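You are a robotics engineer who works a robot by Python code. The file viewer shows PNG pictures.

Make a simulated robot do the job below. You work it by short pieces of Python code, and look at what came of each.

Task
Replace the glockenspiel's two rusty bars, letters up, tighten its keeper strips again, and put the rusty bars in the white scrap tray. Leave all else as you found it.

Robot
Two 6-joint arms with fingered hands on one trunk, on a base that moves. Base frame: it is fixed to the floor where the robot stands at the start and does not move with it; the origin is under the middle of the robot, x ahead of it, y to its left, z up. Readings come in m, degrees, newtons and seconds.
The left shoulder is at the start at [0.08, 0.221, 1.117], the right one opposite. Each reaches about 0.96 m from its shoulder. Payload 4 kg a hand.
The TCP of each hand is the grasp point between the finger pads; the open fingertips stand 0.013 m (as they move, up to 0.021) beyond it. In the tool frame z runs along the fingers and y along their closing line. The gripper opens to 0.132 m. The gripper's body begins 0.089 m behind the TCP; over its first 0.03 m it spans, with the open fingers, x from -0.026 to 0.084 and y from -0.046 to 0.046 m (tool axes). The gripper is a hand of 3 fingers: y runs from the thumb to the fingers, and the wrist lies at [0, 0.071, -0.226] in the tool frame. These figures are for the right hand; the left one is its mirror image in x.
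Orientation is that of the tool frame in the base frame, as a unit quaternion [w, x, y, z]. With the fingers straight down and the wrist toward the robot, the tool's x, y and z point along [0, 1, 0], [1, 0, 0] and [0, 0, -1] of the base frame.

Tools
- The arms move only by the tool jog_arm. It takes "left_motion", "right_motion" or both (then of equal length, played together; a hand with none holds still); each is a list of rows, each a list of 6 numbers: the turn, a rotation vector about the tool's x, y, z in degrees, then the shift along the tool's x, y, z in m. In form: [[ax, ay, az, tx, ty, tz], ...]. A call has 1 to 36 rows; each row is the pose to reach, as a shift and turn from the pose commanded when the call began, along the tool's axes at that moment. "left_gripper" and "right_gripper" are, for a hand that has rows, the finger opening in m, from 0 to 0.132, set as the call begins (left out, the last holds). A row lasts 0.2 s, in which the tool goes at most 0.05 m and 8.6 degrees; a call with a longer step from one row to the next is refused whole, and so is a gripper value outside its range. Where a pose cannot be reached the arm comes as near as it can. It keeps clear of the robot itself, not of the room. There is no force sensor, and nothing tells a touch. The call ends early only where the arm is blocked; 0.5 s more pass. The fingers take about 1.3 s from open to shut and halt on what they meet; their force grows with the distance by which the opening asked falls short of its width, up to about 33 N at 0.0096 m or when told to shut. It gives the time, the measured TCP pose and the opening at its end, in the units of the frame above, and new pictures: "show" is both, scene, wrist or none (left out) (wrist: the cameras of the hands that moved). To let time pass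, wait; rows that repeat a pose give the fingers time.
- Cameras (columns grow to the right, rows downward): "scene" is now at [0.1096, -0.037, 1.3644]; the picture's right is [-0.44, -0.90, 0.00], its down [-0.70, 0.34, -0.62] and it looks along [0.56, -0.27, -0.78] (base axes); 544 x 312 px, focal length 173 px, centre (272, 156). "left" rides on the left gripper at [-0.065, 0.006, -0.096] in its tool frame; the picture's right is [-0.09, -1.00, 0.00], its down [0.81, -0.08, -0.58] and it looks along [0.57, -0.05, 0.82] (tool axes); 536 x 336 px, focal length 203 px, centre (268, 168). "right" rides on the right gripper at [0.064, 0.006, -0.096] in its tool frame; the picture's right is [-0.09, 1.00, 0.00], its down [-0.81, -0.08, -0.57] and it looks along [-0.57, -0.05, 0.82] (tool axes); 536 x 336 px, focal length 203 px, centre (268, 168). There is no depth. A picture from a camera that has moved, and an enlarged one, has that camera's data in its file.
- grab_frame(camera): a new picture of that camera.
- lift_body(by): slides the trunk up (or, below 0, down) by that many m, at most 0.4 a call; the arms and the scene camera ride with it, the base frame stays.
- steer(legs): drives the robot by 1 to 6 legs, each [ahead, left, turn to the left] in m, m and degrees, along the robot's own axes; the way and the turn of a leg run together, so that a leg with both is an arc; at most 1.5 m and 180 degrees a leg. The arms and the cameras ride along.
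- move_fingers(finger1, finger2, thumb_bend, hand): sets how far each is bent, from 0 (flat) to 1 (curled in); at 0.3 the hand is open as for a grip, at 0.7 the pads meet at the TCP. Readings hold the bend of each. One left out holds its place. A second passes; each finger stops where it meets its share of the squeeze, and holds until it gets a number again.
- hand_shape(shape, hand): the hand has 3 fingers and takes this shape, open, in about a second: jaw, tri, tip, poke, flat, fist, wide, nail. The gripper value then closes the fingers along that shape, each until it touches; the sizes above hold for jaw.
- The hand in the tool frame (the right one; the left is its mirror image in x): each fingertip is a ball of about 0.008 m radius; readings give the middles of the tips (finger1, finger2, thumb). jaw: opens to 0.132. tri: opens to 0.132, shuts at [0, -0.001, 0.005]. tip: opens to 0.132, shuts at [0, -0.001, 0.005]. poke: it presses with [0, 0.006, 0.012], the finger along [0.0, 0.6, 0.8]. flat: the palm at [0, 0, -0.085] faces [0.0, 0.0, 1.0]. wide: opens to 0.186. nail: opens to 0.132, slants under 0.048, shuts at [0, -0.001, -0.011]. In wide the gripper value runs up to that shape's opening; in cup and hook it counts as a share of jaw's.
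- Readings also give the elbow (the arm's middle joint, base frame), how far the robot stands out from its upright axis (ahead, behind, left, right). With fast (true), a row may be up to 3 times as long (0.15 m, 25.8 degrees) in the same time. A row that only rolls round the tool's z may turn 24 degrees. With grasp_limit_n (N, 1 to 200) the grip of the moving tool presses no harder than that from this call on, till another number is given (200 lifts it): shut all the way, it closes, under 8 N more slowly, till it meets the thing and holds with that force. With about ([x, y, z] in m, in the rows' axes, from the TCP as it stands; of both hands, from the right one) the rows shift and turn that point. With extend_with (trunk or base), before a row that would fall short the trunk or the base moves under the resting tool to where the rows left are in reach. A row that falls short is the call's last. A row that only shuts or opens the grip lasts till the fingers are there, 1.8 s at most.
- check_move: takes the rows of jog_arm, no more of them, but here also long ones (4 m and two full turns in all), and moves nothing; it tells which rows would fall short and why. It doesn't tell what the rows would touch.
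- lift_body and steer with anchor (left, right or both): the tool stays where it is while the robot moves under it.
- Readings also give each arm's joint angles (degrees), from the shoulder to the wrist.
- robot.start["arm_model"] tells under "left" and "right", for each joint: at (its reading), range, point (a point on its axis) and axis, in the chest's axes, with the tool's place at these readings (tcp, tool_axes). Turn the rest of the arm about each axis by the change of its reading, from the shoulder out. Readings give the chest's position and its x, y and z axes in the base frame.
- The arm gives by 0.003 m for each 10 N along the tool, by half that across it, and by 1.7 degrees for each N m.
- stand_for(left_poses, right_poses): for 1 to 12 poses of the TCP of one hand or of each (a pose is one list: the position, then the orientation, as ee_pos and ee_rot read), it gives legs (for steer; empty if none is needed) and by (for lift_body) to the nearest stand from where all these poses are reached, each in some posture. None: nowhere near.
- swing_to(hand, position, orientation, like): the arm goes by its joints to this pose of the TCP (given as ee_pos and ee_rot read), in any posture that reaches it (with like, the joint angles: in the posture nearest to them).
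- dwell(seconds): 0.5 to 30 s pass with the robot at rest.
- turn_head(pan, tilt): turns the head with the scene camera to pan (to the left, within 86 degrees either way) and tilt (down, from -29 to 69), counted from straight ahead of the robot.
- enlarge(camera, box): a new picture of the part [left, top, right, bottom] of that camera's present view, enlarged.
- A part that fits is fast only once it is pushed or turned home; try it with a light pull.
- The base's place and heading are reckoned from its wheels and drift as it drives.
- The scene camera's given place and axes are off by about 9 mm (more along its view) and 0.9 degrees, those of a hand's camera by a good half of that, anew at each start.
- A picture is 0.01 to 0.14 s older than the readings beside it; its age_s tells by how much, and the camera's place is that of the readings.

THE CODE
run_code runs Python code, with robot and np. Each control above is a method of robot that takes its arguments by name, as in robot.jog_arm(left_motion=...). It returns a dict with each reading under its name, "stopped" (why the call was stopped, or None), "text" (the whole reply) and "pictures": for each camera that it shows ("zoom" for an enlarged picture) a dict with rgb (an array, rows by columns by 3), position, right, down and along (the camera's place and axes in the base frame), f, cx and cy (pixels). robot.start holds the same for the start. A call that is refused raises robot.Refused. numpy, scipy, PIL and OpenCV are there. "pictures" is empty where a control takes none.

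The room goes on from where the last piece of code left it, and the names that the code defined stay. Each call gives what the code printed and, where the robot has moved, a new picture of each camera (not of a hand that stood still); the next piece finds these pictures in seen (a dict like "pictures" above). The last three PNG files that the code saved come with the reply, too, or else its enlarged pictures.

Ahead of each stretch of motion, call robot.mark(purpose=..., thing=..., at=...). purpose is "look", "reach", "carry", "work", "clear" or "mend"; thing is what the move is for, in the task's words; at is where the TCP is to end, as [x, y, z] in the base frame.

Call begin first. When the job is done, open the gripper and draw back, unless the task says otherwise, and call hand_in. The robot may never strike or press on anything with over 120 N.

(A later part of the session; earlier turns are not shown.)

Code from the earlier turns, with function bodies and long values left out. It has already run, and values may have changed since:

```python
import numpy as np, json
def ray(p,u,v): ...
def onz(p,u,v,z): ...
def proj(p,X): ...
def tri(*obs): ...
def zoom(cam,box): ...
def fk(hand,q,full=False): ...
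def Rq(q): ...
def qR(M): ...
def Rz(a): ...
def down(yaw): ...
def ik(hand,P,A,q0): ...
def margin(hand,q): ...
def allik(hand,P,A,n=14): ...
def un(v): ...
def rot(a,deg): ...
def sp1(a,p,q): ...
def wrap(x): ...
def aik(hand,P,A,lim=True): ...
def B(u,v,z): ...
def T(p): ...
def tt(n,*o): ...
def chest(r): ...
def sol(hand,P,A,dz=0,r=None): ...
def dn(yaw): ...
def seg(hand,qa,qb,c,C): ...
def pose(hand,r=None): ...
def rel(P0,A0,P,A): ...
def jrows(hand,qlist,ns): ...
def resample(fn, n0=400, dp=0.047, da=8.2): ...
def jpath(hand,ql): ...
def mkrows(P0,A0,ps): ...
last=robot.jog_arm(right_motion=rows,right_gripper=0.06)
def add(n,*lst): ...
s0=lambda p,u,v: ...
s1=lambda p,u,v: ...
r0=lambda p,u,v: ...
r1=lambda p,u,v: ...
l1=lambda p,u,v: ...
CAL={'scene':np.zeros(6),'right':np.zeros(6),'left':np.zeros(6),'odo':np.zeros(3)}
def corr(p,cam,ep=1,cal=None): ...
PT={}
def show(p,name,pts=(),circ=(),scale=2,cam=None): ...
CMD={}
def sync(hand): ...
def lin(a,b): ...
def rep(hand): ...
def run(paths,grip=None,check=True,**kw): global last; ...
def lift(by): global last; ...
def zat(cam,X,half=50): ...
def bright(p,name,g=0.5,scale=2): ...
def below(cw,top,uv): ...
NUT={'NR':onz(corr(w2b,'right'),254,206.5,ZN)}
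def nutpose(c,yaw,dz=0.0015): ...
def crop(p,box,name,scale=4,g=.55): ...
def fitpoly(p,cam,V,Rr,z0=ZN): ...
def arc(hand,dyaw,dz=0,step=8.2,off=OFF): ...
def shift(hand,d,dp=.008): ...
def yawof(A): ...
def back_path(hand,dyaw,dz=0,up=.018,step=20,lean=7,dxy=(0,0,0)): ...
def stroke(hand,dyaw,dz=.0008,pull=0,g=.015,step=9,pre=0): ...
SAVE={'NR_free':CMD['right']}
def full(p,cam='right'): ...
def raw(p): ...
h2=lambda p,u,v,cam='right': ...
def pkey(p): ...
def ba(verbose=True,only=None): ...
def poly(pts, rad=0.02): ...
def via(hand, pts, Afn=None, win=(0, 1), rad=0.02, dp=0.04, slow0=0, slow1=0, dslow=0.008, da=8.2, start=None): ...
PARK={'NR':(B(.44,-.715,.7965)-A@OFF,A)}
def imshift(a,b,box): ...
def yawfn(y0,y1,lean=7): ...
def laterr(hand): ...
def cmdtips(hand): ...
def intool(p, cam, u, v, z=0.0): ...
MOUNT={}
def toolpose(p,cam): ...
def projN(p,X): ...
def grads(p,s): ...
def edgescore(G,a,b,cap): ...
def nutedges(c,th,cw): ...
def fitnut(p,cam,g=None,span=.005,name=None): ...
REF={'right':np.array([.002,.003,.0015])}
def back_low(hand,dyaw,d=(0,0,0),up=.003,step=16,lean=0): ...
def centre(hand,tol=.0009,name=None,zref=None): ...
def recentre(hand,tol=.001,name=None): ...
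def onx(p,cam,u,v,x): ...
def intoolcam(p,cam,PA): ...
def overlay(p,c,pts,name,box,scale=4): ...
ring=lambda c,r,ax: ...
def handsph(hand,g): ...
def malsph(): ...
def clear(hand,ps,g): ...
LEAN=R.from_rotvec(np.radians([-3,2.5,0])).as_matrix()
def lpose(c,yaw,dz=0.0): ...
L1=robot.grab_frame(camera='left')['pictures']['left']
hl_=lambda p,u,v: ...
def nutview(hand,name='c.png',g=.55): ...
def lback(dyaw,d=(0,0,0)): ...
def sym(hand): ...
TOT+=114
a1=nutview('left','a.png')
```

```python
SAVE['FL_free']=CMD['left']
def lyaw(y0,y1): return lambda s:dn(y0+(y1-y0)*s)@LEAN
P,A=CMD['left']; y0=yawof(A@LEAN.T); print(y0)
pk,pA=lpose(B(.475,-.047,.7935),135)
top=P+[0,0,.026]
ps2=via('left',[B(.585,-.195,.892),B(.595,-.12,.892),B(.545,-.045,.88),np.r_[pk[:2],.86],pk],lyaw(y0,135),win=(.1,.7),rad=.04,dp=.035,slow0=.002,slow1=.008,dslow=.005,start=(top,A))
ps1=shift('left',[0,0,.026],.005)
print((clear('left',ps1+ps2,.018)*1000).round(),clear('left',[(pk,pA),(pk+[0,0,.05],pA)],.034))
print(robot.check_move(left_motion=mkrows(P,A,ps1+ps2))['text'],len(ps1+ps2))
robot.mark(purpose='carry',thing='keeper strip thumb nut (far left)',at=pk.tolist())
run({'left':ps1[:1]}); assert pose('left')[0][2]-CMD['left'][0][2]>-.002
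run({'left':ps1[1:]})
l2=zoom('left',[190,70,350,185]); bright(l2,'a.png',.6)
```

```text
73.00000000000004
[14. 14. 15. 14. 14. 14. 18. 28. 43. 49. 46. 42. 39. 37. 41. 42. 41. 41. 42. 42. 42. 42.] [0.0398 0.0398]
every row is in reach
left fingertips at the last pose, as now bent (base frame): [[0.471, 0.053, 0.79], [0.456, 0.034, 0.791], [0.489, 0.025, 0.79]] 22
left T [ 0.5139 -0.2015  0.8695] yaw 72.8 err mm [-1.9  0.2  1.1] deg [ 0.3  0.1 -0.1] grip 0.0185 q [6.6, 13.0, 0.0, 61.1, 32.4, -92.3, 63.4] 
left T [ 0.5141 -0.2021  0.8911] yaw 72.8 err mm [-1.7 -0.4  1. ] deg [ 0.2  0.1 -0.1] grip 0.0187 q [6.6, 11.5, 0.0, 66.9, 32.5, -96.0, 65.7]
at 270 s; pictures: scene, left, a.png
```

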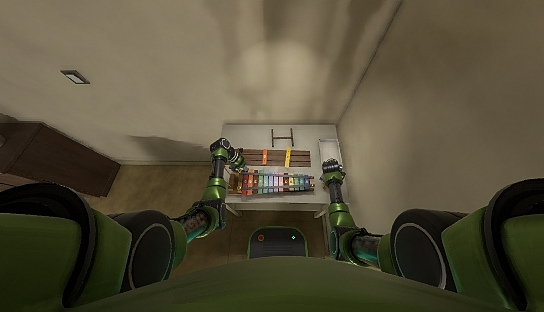

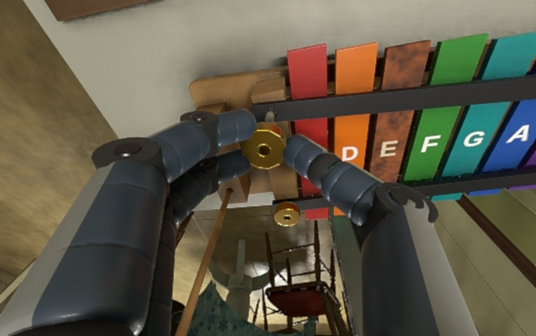

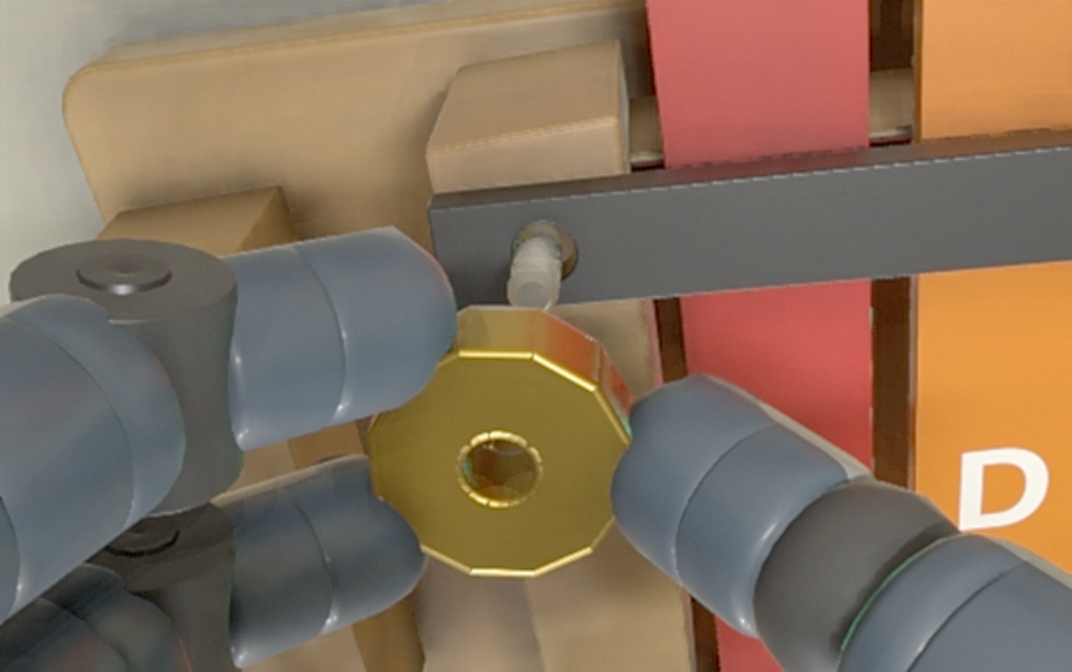

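```python
cw=corr(L1,'left'); E1=[T(onz(cw,*uv,.779)) for uv in((501,152),(330,222),(190,275))]; print(E1)
assert min(e[1] for e in E1)>-.02
run({'left':ps2})
l3=nutview('left','a.png'); l3b=zoom('left',[150,170,400,336]); bright(l3b,'b.png',.7)
```

```text
[array([ 0.3612, -0.0064,  0.779 ]), array([ 0.5788, -0.0056,  0.779 ]), array([ 0.932 , -0.0182,  0.779 ])]
left T [ 0.4737 -0.0484  0.7946] yaw 134.9 err mm [-2.7  0.   1.2] deg [ 0.1 -0.3 -0.1] grip 0.0186 q [30.8, 11.3, 0.0, 49.1, 43.1, -60.1, 82.9]
at 274 s; pictures: scene, left, a.png, b.png
```

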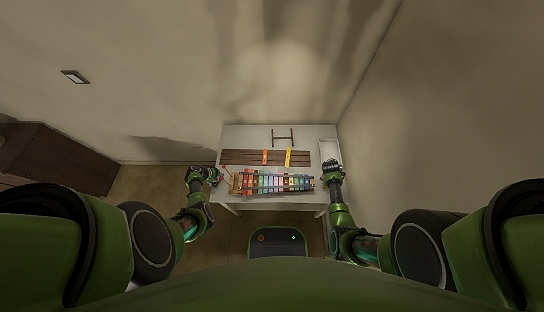

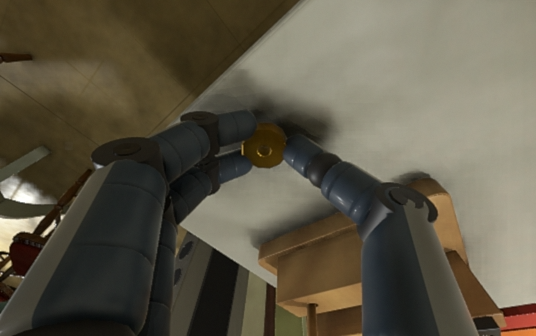

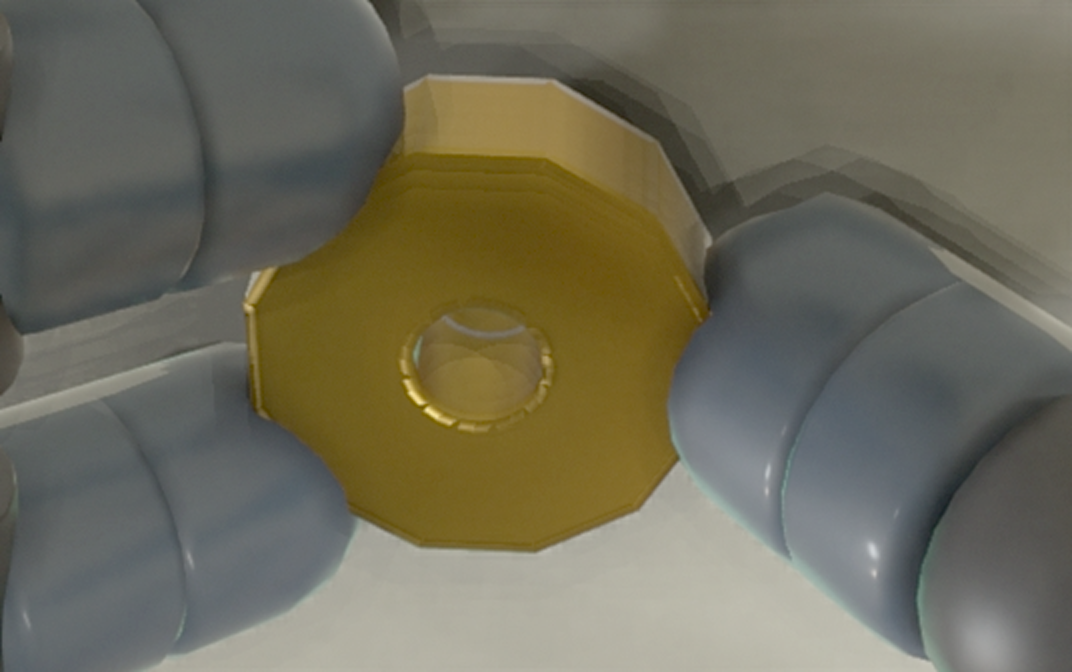

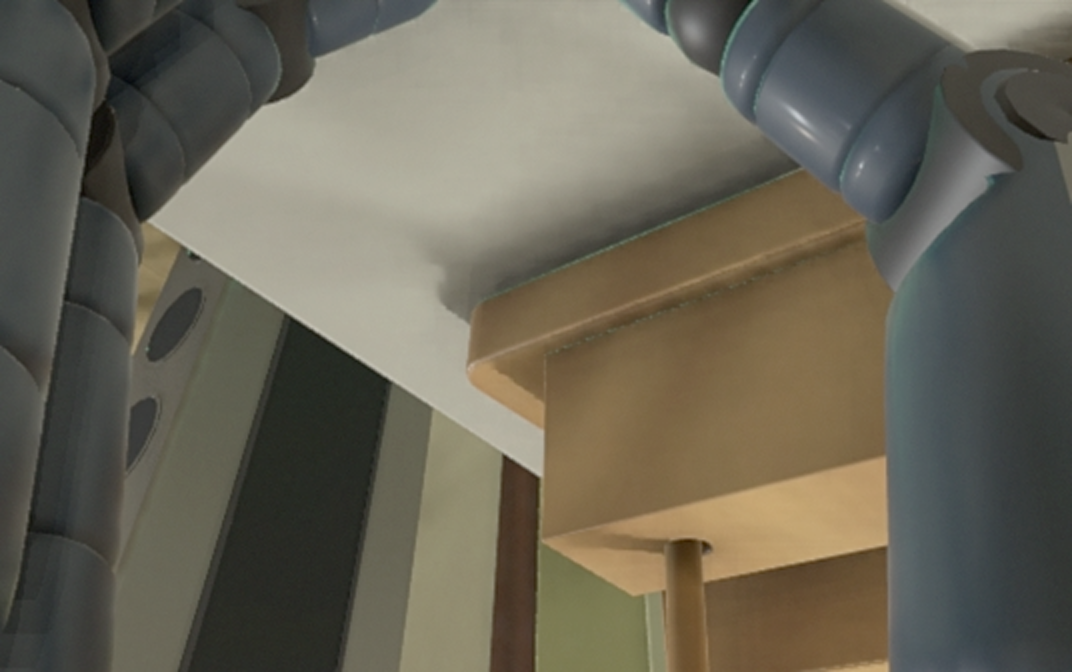

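```python
run({'left':shift('left',[0,0,-.0015],.003)})
l3c=zoom('left',[150,170,400,336]); print(imshift(l3b,l3c,(230,90,430,290)))
PARK['FL']=(CMD['left'][0]+[0,0,.001],CMD['left'][1])
P,A=CMD['left']
NUT['NL']=PT['NL']+B(.0012,-.0005,0)
tp,tA=lpose(NUT['NL'],-78,.003)
ps=[(P+[0,0,.001],A)]*2+[(P+[0,0,.008],A),(P+[0,0,.025],A)]
ps+=via('left',[np.r_[P[:2],.86],B(.545,-.045,.88),B(.595,-.12,.895),B(.57,-.225,.895),B(.45,-.235,.893),tp+[0,0,.026]],lyaw(135,-78),win=(.15,.93),rad=.04,dp=.04,slow1=.004,dslow=.012,da=8.4,start=ps[-1])
print(len(ps),(clear('left',ps,.032)*1000).round())
print(robot.check_move(left_motion=mkrows(P,A,ps))['text'])
```

```text
left T [ 0.4742 -0.0486  0.7942] yaw 134.9 err mm [-2.2 -0.2  2.3] deg [ 0.4 -0.5 -0.1] grip 0.0189 q [30.7, 11.5, 0.0, 48.7, 43.3, -59.8, 82.6] 
[-1.3181  1.8683]
33 [40. 40. 40. 40. 40. 42. 44. 46. 46. 45. 43. 43. 43. 44. 44. 44. 44. 44. 46. 50. 53. 54. 53. 50. 46. 44. 45. 43. 38. 31. 22. 10.  6.]
every row is in reach
left fingertips at the last pose, as now bent (base frame): [[0.44, -0.14, 0.881], [0.463, -0.132, 0.882], [0.439, -0.107, 0.882]]
at 274 s; pictures: scene, 364_zoom.png
```

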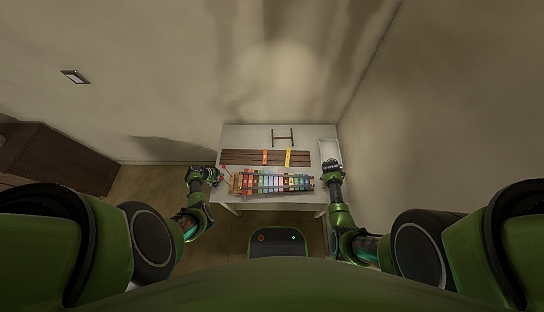

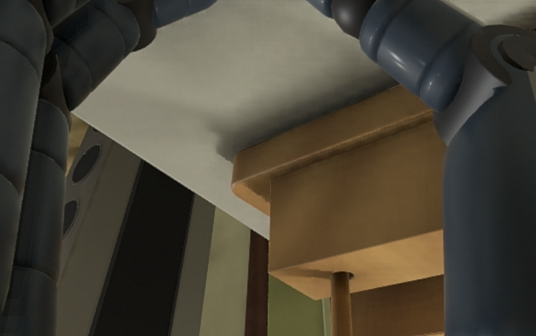

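```python
tp,tA=lpose(NUT['NL'],-72,.003)
ps=[(P+[0,0,.001],A)]*2+[(P+[0,0,.008],A),(P+[0,0,.025],A)]
ps+=via('left',[np.r_[P[:2],.86],B(.545,-.045,.88),B(.595,-.12,.895),B(.57,-.225,.895),B(.45,-.235,.893),tp+[0,0,.024]],lyaw(135,-72),win=(.15,.93),rad=.04,dp=.04,slow1=.004,dslow=.012,da=8.4,start=ps[-1])
ps+=[(tp+[0,0,z],tA) for z in(.016,.008,0)]
print(len(ps),(clear('left',ps,.032)*1000).round()[-6:])
robot.mark(purpose='reach',thing='keeper strip thumb nut (near left)',at=tp.tolist())
run({'left':ps},{'left':.032})
REF['left']=np.array([.0003,.0024,.0027])
e,sc,X=centre('left',name='a.png')
s8=zoom('scene',[200,150,270,200]); bright(s8,'b.png',.7)
```

```text
35 [25. 14.  9. 11. 12. 10.]
left T [ 0.4166 -0.1972  0.86  ] yaw -72.2 err mm [-2.1 -0.6  0.5] deg [ 0.1 -0.3 -0.1] grip 0.0321 q [-9.9, -5.4, 0.0, 81.4, -33.3, -92.8, -57.5] 
  nut in tool [0.0017 0.0028 0.0033] T [ 0.4194 -0.1981  0.8569] th 7.9 score 0.90
at 282 s; pictures: scene, left, v.png, a.png, b.png
```

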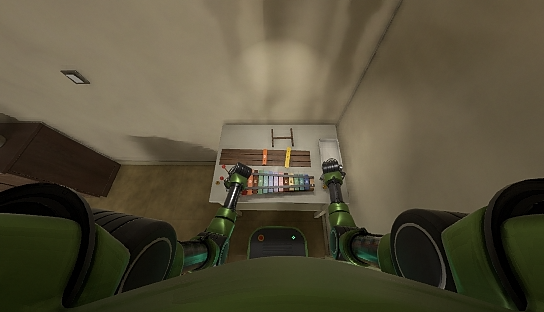

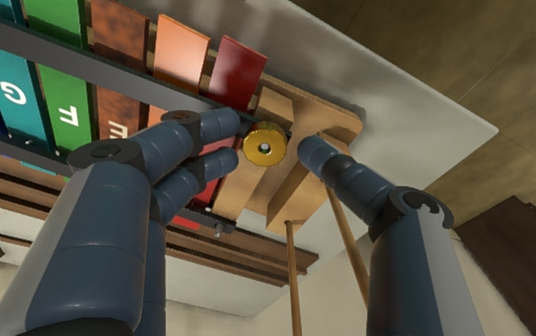

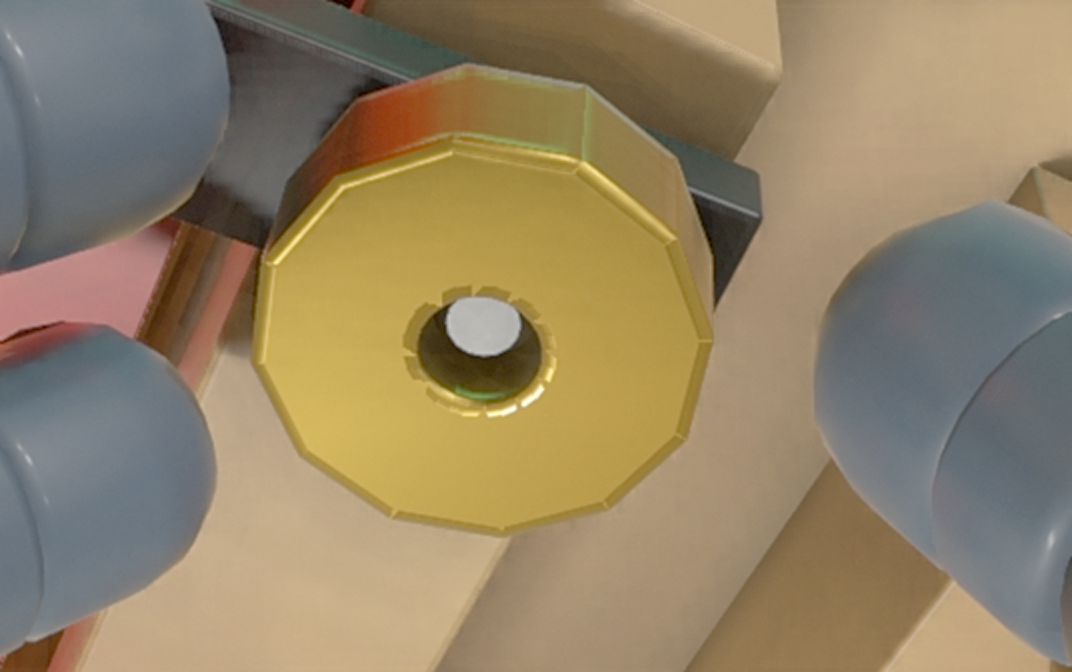

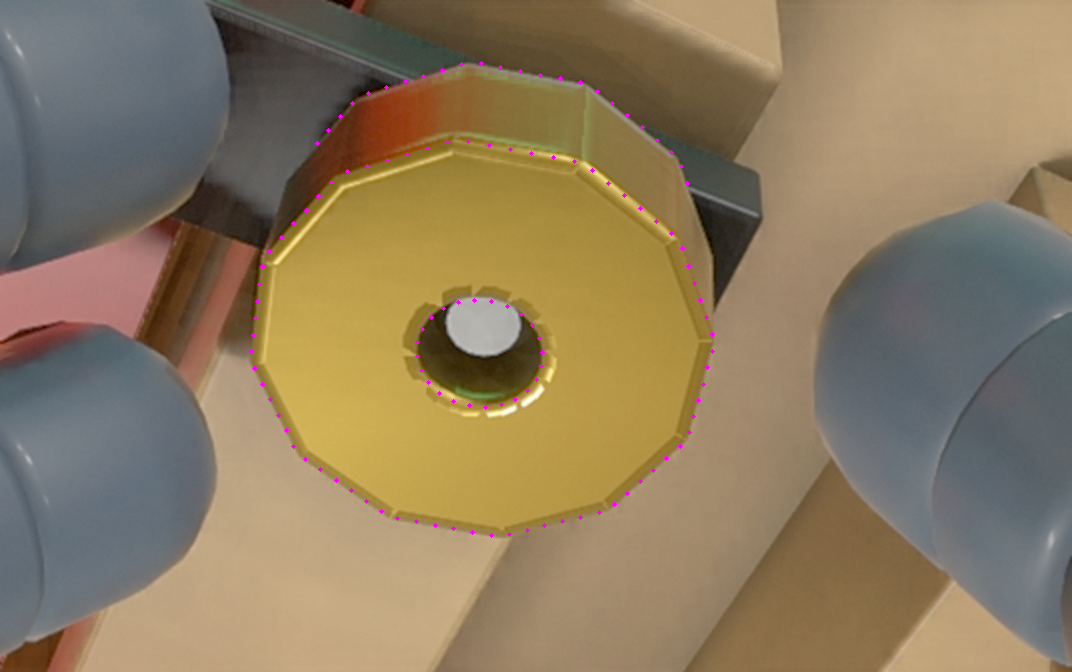

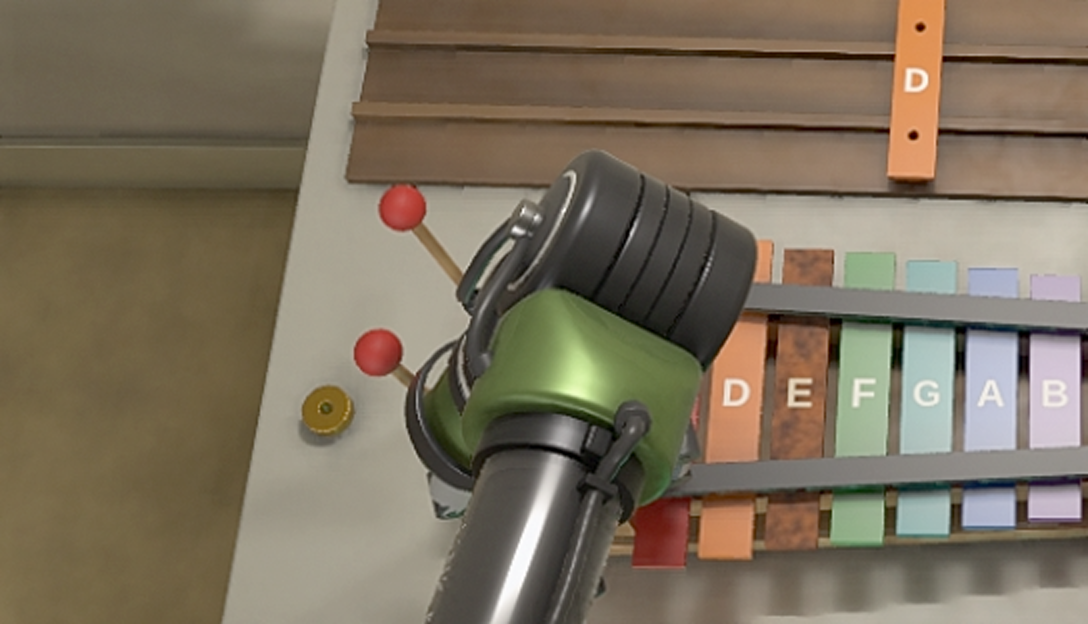

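```python
robot.mark(purpose='work',thing='keeper strip thumb nut (near left): unscrew',at=CMD['left'][0].tolist())
P,A=CMD['left']; run({'left':[(P+A@e,A)]})
print(clear('left',arc('left',116),.03).round(3))
stroke('left',116,dz=.0002,g=.014,step=8.3); TOT=105
a1=nutview('left','a.png'); print(fitnut(a1,'left'))
```

```text
left T [ 0.4177 -0.1967  0.8604] yaw -72.2 err mm [-2.4 -0.1  1.5] deg [ 0.1 -0.3 -0.1] grip 0.0321 q [-9.9, -5.0, 0.0, 80.9, -33.3, -92.7, -57.5] 
[0.011 0.013 0.013 0.011 0.009 0.009 0.009 0.011 0.013 0.016 0.02  0.022 0.021 0.018 0.012]
left T [ 0.4165 -0.2006  0.8595] yaw 43.9 err mm [-2.8 -0.6  0.4] deg [ 0.2  0.1 -0. ] grip 0.0182 q [5.2, 0.6, 0.0, 74.8, 21.4, -105.9, 40.2] 
[[-0.0121, 0.0159, 0.004], [0.0123, 0.0139, 0.004], [-0.0001, -0.016, 0.0025]]
(array([0.0013, 0.0031, 0.0042]), array([ 0.4455, -0.1211,  0.8552]), np.float64(29.904880218724998), np.float64(0.6526051496000356))
at 287 s; pictures: scene, left, a.png
```

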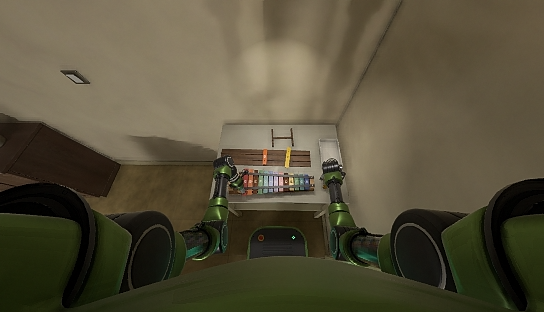

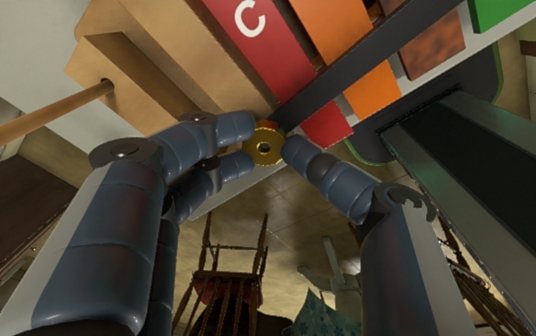

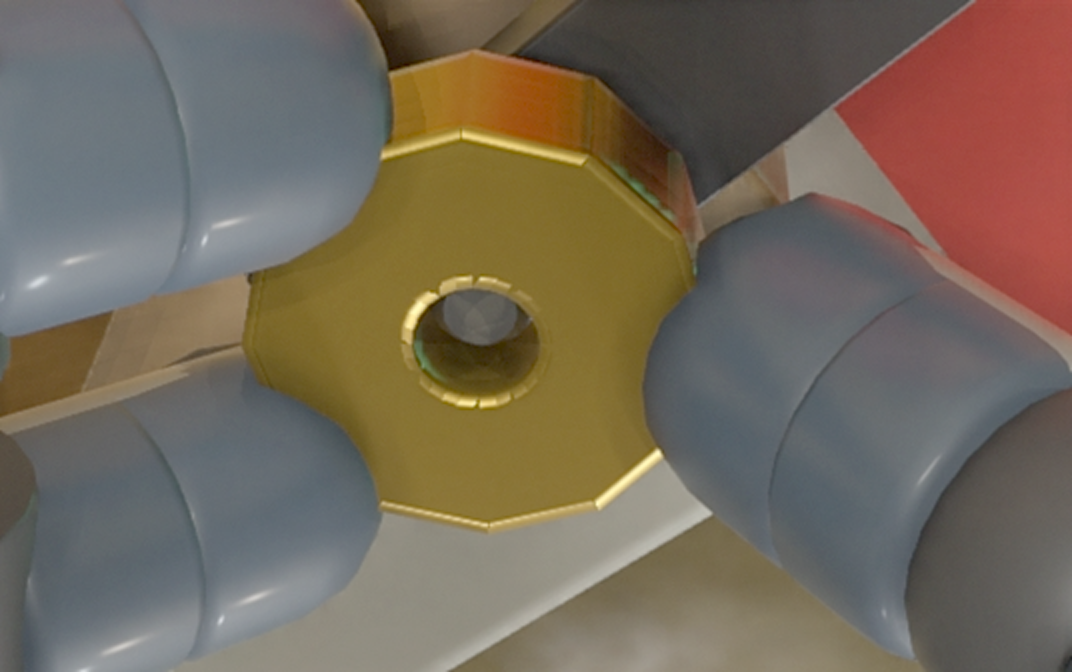

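```python
def centre(hand,name=None):
    global THL
    p=nutview(hand,'v.png'); t,X,th,sc=fitnut(p,hand,name=name); e=t-REF[hand]; THL=th
    print('  nut in tool',t,'th %.1f score %.2f'%(th,sc))
    return e,sc,X
def dth(a,b,nom): return nom+((b-a-nom+15)%30-15)
_rep=rep
def rep(hand):
    P,A=pose(hand); Pc,Ac=CMD[hand]
    print(hand[0],T(P),'yaw %.0f'%yawof(A),'err',np.round(T(P-Pc)*1000,1),'g',last[hand+'_grip_width'],'STOP %s'%last['stopped'] if last['stopped'] else '')
def stroke(hand,dyaw,dz=.0008,pull=0,g=.015,step=9,pre=0):
    ps=[CMD[hand]]+[(p+[0,0,pre],a) for p,a in arc(hand,dyaw,dz,step)]
    if pull: ps.append((ps[-1][0]+[0,0,pull],ps[-1][1]))
    run({hand:ps},{hand:g}); print('  sym %.4f'%sym(hand))
TOT=0; thp=7.9; nom=112; REF['left']=np.array([.0005,.0026,.0025])
for k in range(10):
    if k==5: REF['left'][2]=.0015
    if k==8: REF['left'][2]=.001
    run({'left':lback(-122,(0,0,-.001*(k in(5,8))))},{'left':.031}); recentre('left',tol=.0013)
    TOT+=dth(thp,THL,nom); thp=THL; nom=118
    assert clear('left',arc('left',122),.03).min()>.006
    stroke('left',122,dz=.0003,g=.016 if k<9 else .015,step=8.6,pull=.0025*(k==9))
    if abs(sym('left'))>.005: print('lopsided'); break
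a1=nutview('left','a.png'); print(TOT+118)
```

```text
l [ 0.4181 -0.1972  0.86  ] yaw -78 err [-2.2 -0.6  0.9] g 0.0327 
  nut in tool [0.0001 0.0019 0.0039] th 2.1 score 0.89
l [ 0.4171 -0.2006  0.8612] yaw 44 err [-2.2 -0.6  1.8] g 0.0176 
  sym 0.0005
l [ 0.4191 -0.197   0.861 ] yaw -78 err [-1.2 -0.4  1.6] g 0.0321 
  nut in tool [-0.0005  0.0017  0.0044] th 3.3 score 0.88
l [ 0.4176 -0.1944  0.8582] yaw -78 err [-1.6  1.7  0.7] g 0.0321 
l [ 0.4161 -0.2008  0.8584] yaw 44 err [-2.1 -1.4  0.6] g 0.0184 
  sym 0.0006
l [ 0.4166 -0.1952  0.8574] yaw -78 err [-2.6  0.9 -0.4] g 0.0307 
  nut in tool [0.0001 0.0034 0.0005] th 25.4 score 0.92
l [ 0.4167 -0.1961  0.8614] yaw -78 err [-2.2  0.7  1.6] g 0.0307 
l [ 0.4162 -0.2015  0.8605] yaw 44 err [-1.6 -1.4  0.4] g 0.0181 
  sym 0.0002
l [ 0.4166 -0.1969  0.8612] yaw -78 err [-2.2 -0.1  1.1] g 0.033 
  nut in tool [0.0009 0.0027 0.0024] th 26.5 score 0.92
l [ 0.4167 -0.2013  0.86  ] yaw 44 err [-1.2 -1.2 -0.4] g 0.0207 
  sym 0.0001
l [ 0.4171 -0.196   0.8617] yaw -78 err [-1.8  0.8  1.3] g 0.0297 
  nut in tool [0.0006 0.0022 0.0029] th 4.7 score 0.92
l [ 0.4164 -0.2012  0.8622] yaw 44 err [-1.5 -1.   1.5] g 0.0191 
  sym -0.0008
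l [ 0.417  -0.1973  0.8606] yaw -78 err [-1.9 -0.5  0.9] g 0.031 
  nut in tool [0.0009 0.0024 0.0015] th 28.2 score 0.91
l [ 0.4155 -0.2     0.8606] yaw 44 err [-2.4  0.2  0.6] g 0.017 
  sym -0.0013
l [ 0.4164 -0.1966  0.8622] yaw -78 err [-2.5  0.2  2.2] g 0.0307 
  nut in tool [0.0019 0.0024 0.0041] th 25.4 score 0.90
l [ 0.4186 -0.1977  0.859 ] yaw -78 err [-1.7 -1.3  1.6] g 0.0307 
l [ 0.4154 -0.1983  0.8577] yaw 44 err [-3.9  1.4 -0. ] g 0.0186 
  sym 0.0019
l [ 0.4182 -0.1975  0.8579] yaw -78 err [-2.1 -1.1  0.2] g 0.0301 
  nut in tool [-0.0003  0.0025 -0.0005] th 27.8 score 0.91
l [ 0.4166 -0.1954  0.8603] yaw -78 err [-2.8  1.   0.6] g 0.0301 
l [ 0.4163 -0.1995  0.8611] yaw 44 err [-2.1  0.2  1.1] g 0.0171 
  sym -0.0010
l [ 0.4185 -0.1978  0.8587] yaw -78 err [-0.9 -1.4 -0.3] g 0.0309 
  nut in tool [ 0.0003  0.0021 -0.0014] th 20.7 score 0.91
l [ 0.4173 -0.1957  0.8612] yaw -78 err [-1.8  0.1 -0.1] g 0.0309 
l [ 0.4165 -0.2003  0.8625] yaw 44 err [-1.6 -1.1  0.9] g 0.0171 
  sym 0.0018
l [ 0.4171 -0.1964  0.8628] yaw -78 err [-1.9 -0.6  1.2] g 0.0305 
  nut in tool [0.0016 0.0032 0.004 ] th 21.4 score 0.89
l [ 0.4192 -0.1964  0.8599] yaw -78 err [-1.2 -0.   1.3] g 0.0305 
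l [ 0.4149 -0.1985  0.8604] yaw 44 err [-4.4  1.2 -1. ] g 0.0181 
  sym 0.0000
1301.539660938752
at 367 s; pictures: scene, v.png, a.png
```

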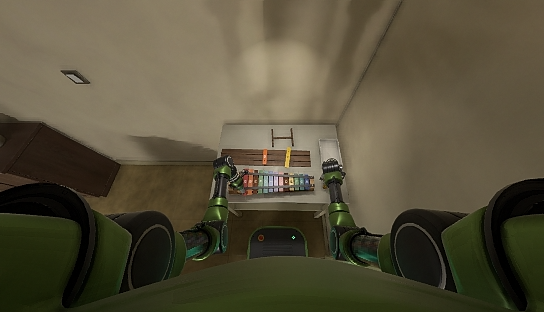

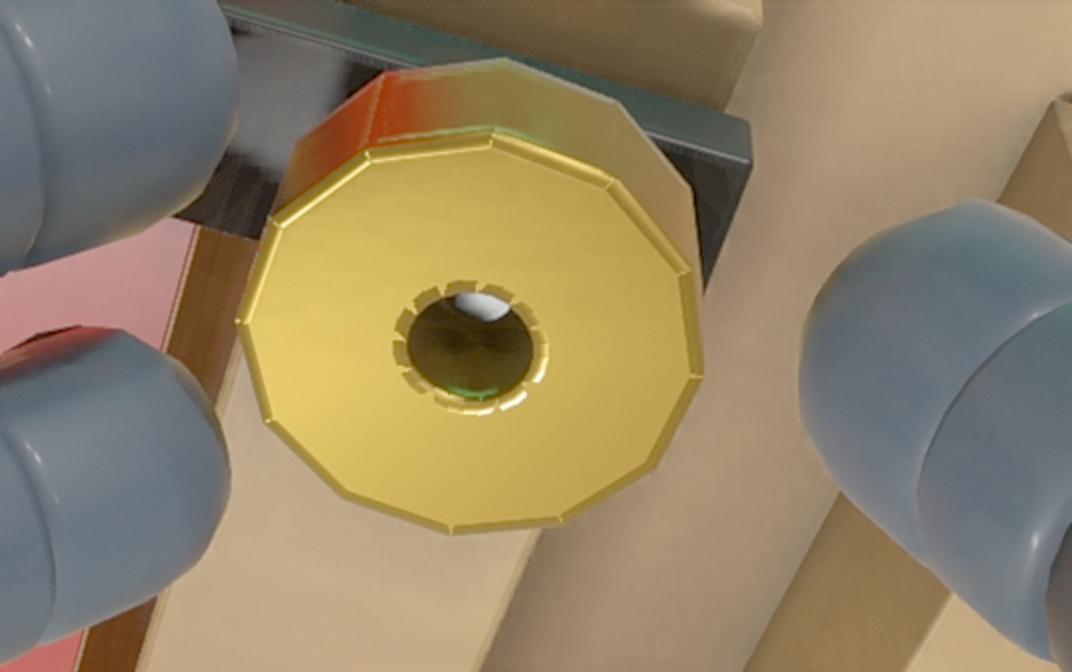

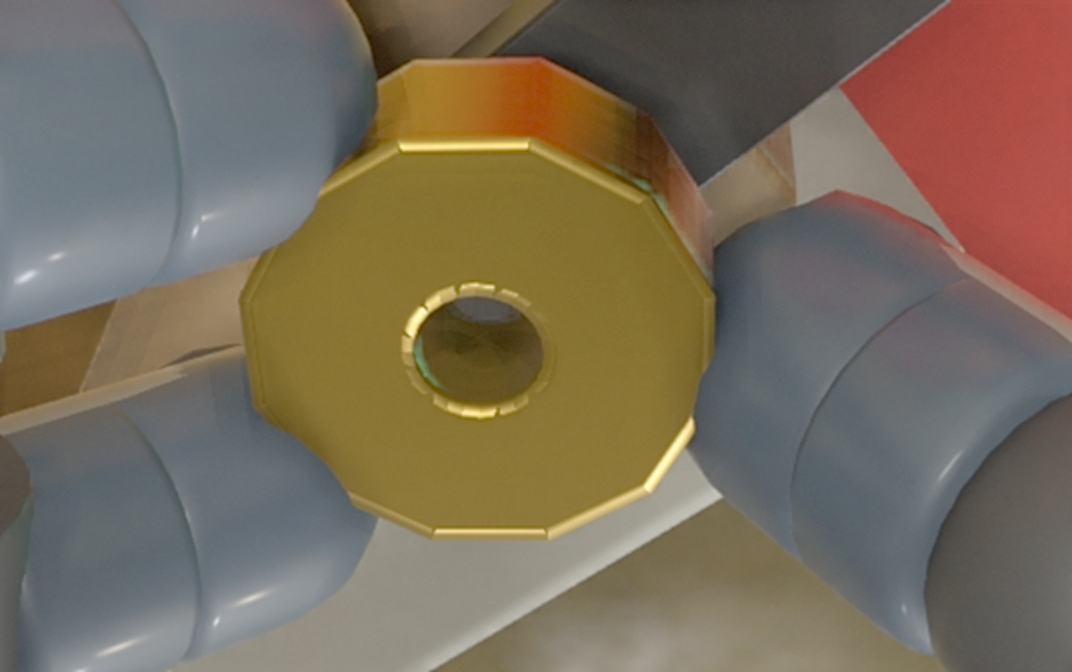

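```python
def onray(hand,t,z):
    c=MOUNT[hand][0]+MOUNT[hand][1]@CAL[hand][3:]; d=t-c; return c+d*(z-c[2])/d[2]
def recentre(hand,ztool,tol=.0014,name=None):
    e,sc,X=centre(hand,name=name); assert sc>.7 and np.linalg.norm(e)<.007
    t=onray(hand,e+REF[hand],ztool); e=t-REF[hand]; e[2]=0; print('  xy off',e)
    if np.linalg.norm(e)>tol:
        P,A=CMD[hand]; d=A@e; d[2]=0; run({hand:[(P+d,A)]})
TOT+=0
run({'left':lback(-122,B(-.0015,.0003,-.0012))},{'left':.031}); recentre('left',.001)
TOT+=dth(thp,THL,118); thp=THL; print(TOT)
stroke('left',122,dz=.0003,g=.015,step=8.6,pull=.0025)
a1=nutview('left','a.png')
```

```text
l [ 0.4178 -0.1961  0.8606] yaw -78 err [-1.1 -0.1  0.4] g 0.0321 
  nut in tool [0.0009 0.0029 0.0006] th 17.4 score 0.89
  xy off [0.0006 0.0003 0.    ]
1299.4589051439705
l [ 0.4161 -0.1998  0.8612] yaw 44 err [-1.7 -0.4 -1.8] g 0.018 
  sym -0.0003
at 375 s; pictures: scene, v.png, a.png
```

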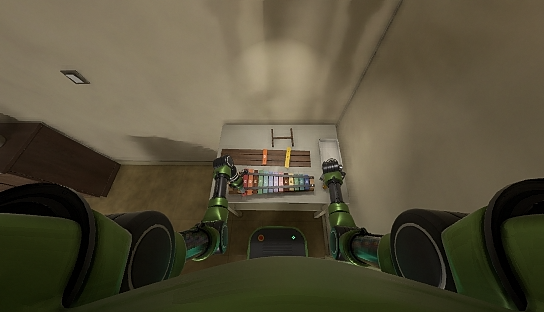

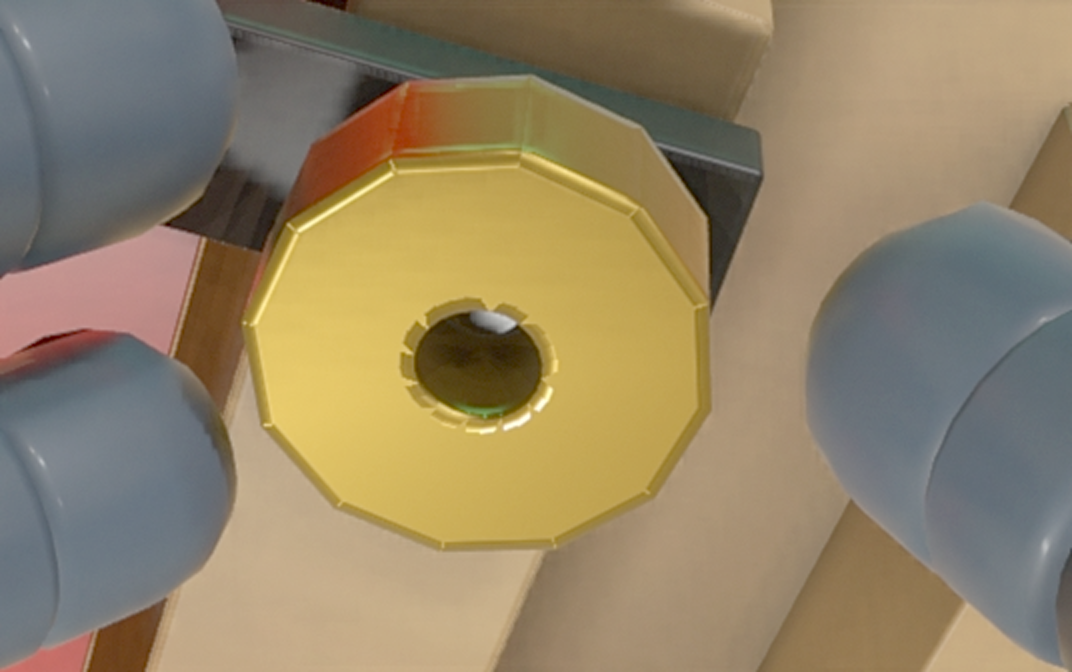

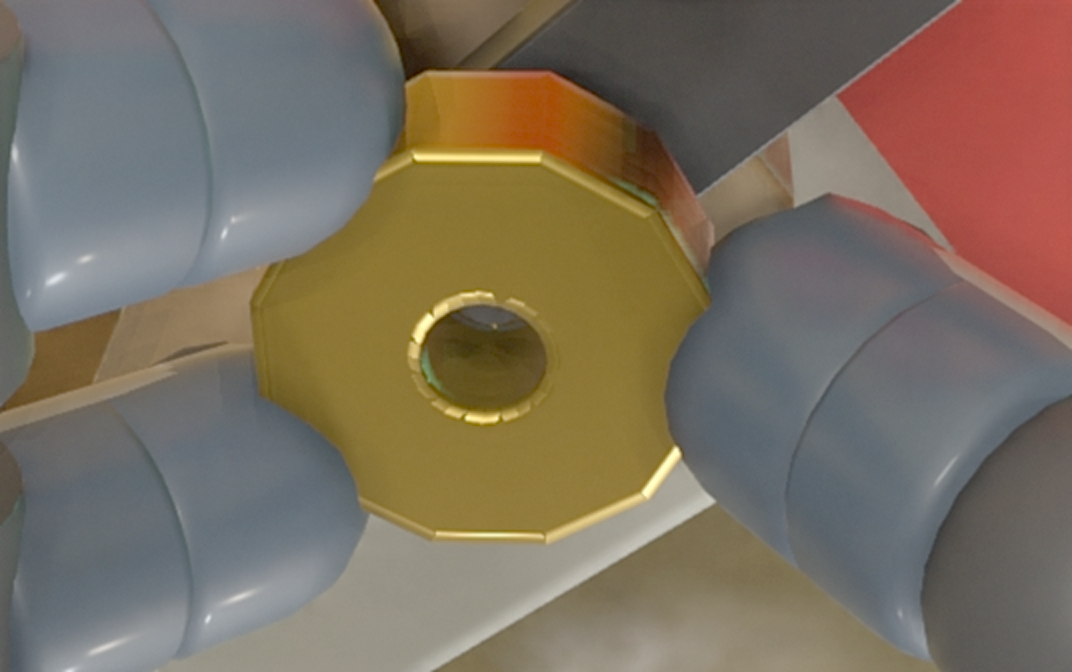

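```python
run({'left':lback(-70,(0,0,-.0024))},{'left':.031})
stroke('left',66,dz=.0003,g=.015,step=8.4,pull=.003)
a1=nutview('left','a.png')
```

```text
l [ 0.4163 -0.1979  0.8625] yaw -26 err [-1.3 -0.8  1.9] g 0.0314 
l [ 0.4154 -0.1999  0.8636] yaw 40 err [-2.4 -0.6 -0.3] g 0.0188 
  sym 0.0016
at 381 s; pictures: scene, left, a.png
```

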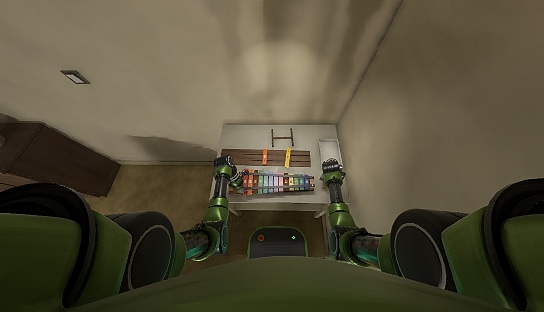

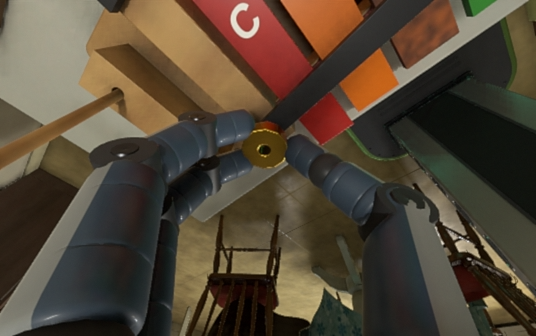

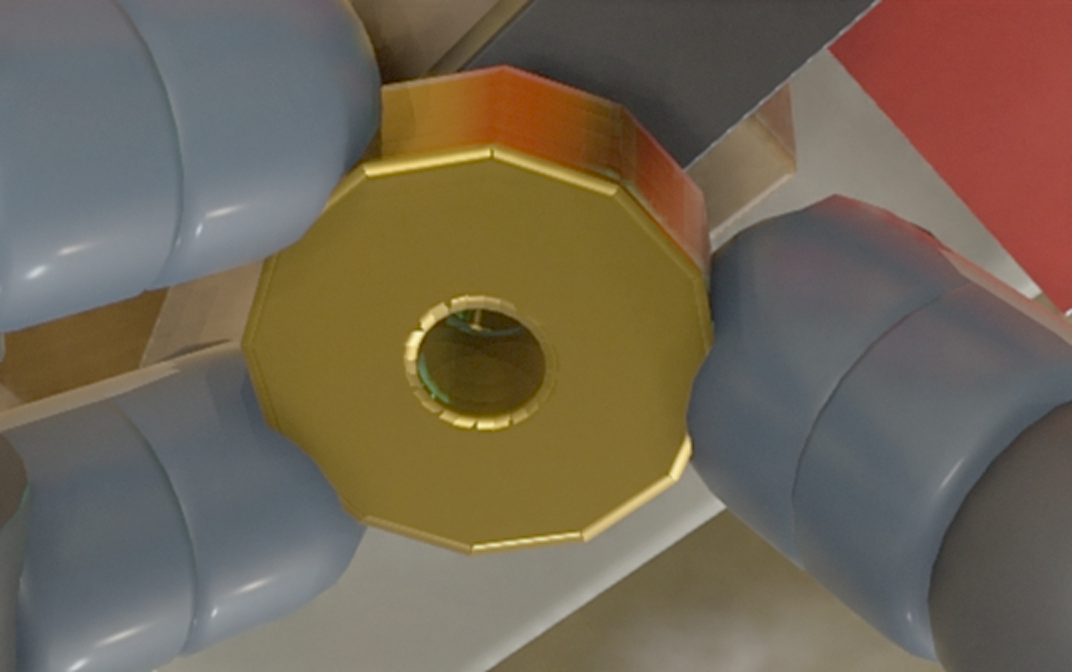

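```python
SAVE['NL_free']=CMD['left']
P,A=CMD['left']; y0=yawof(A@LEAN.T); print(y0)
pk,pA=lpose(B(.415,-.052,.7925),135)
top=P+[0,0,.026]
ps2=via('left',[B(.455,-.225,.893),B(.57,-.21,.893),B(.595,-.12,.892),B(.545,-.045,.875),np.r_[pk[:2],.855],pk],lyaw(y0,135),win=(.12,.7),rad=.04,dp=.035,slow0=.002,slow1=.008,dslow=.005,start=(top,A))
ps1=shift('left',[0,0,.026],.005)
print((clear('left',ps1+ps2,.018)*1000).round(),clear('left',[(pk,pA),(pk+[0,0,.05],pA)],.034))
ck=robot.check_move(left_motion=mkrows(P,A,ps1+ps2))['text'];print(ck,len(ps1+ps2)); assert 'short' not in ck
robot.mark(purpose='carry',thing='keeper strip thumb nut (near left)',at=pk.tolist())
run({'left':ps1[:1]}); assert pose('left')[0][2]-CMD['left'][0][2]>-.002
run({'left':ps1[1:]})
l4=zoom('left',[190,70,350,185]); bright(l4,'a.png',.6)
```

```text
40.0
[15. 15. 15. 15. 15. 15. 20. 31. 35. 32. 36. 45. 47. 44. 40. 39. 38. 37. 39. 41. 41. 40. 35. 35. 38. 38. 38. 38.] [0.0364 0.0347]
every row is in reach
left fingertips at the last pose, as now bent (base frame): [[0.412, 0.038, 0.788], [0.399, 0.018, 0.789], [0.432, 0.009, 0.789]] 28
l [ 0.4163 -0.1995  0.8693] yaw 40 err [-1.5 -0.3  1. ] g 0.0177 
l [ 0.4166 -0.1993  0.8914] yaw 40 err [-1.2 -0.   1.5] g 0.0181
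at 383 s; pictures: scene, left, a.png
```

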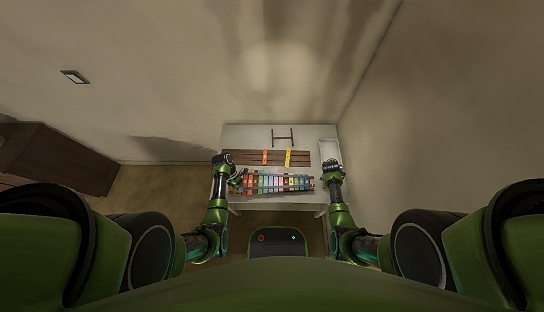

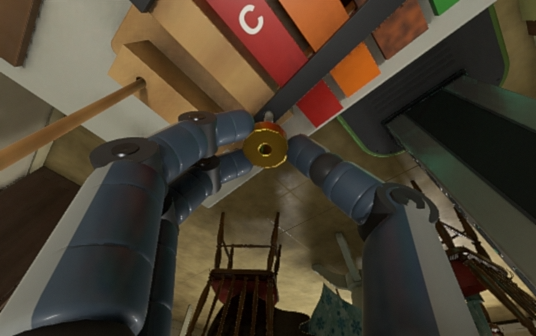

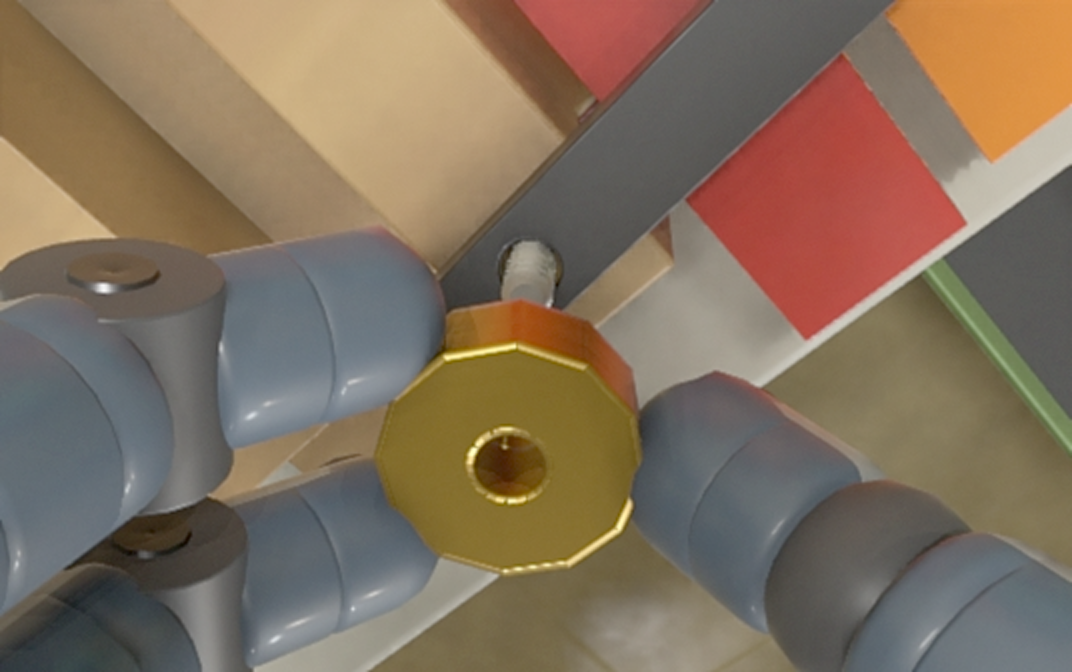

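```python
run({'left':ps2})
l5=nutview('left','a.png')
assert last['left_grip_width']>.0158
PARK['NL']=(pk+[0,0,.0005],pA)
robot.mark(purpose='clear',thing='keeper strip thumb nut (near left)',at=(pk+[0,0,.05]).tolist())
run({'left':[(pk+[0,0,.001],pA)]*2+[(pk+[0,0,.008],pA),(pk+[0,0,.025],pA),(pk+[0,0,.05],pA)]},{'left':.032})
s9=zoom('scene',[226,160,326,200]); bright(s9,'b.png',.7)
s10=zoom('scene',[255,120,310,160]); bright(s10,'c.png',.7)
```

```text
l [ 0.415  -0.0531  0.7942] yaw 135 err [-1.4  0.3  1.8] g 0.0184 
l [ 0.4154 -0.0534  0.8416] yaw 135 err [-1.   0.1 -0.8] g 0.0327
at 389 s; pictures: scene, left, a.png, b.png, c.png
```

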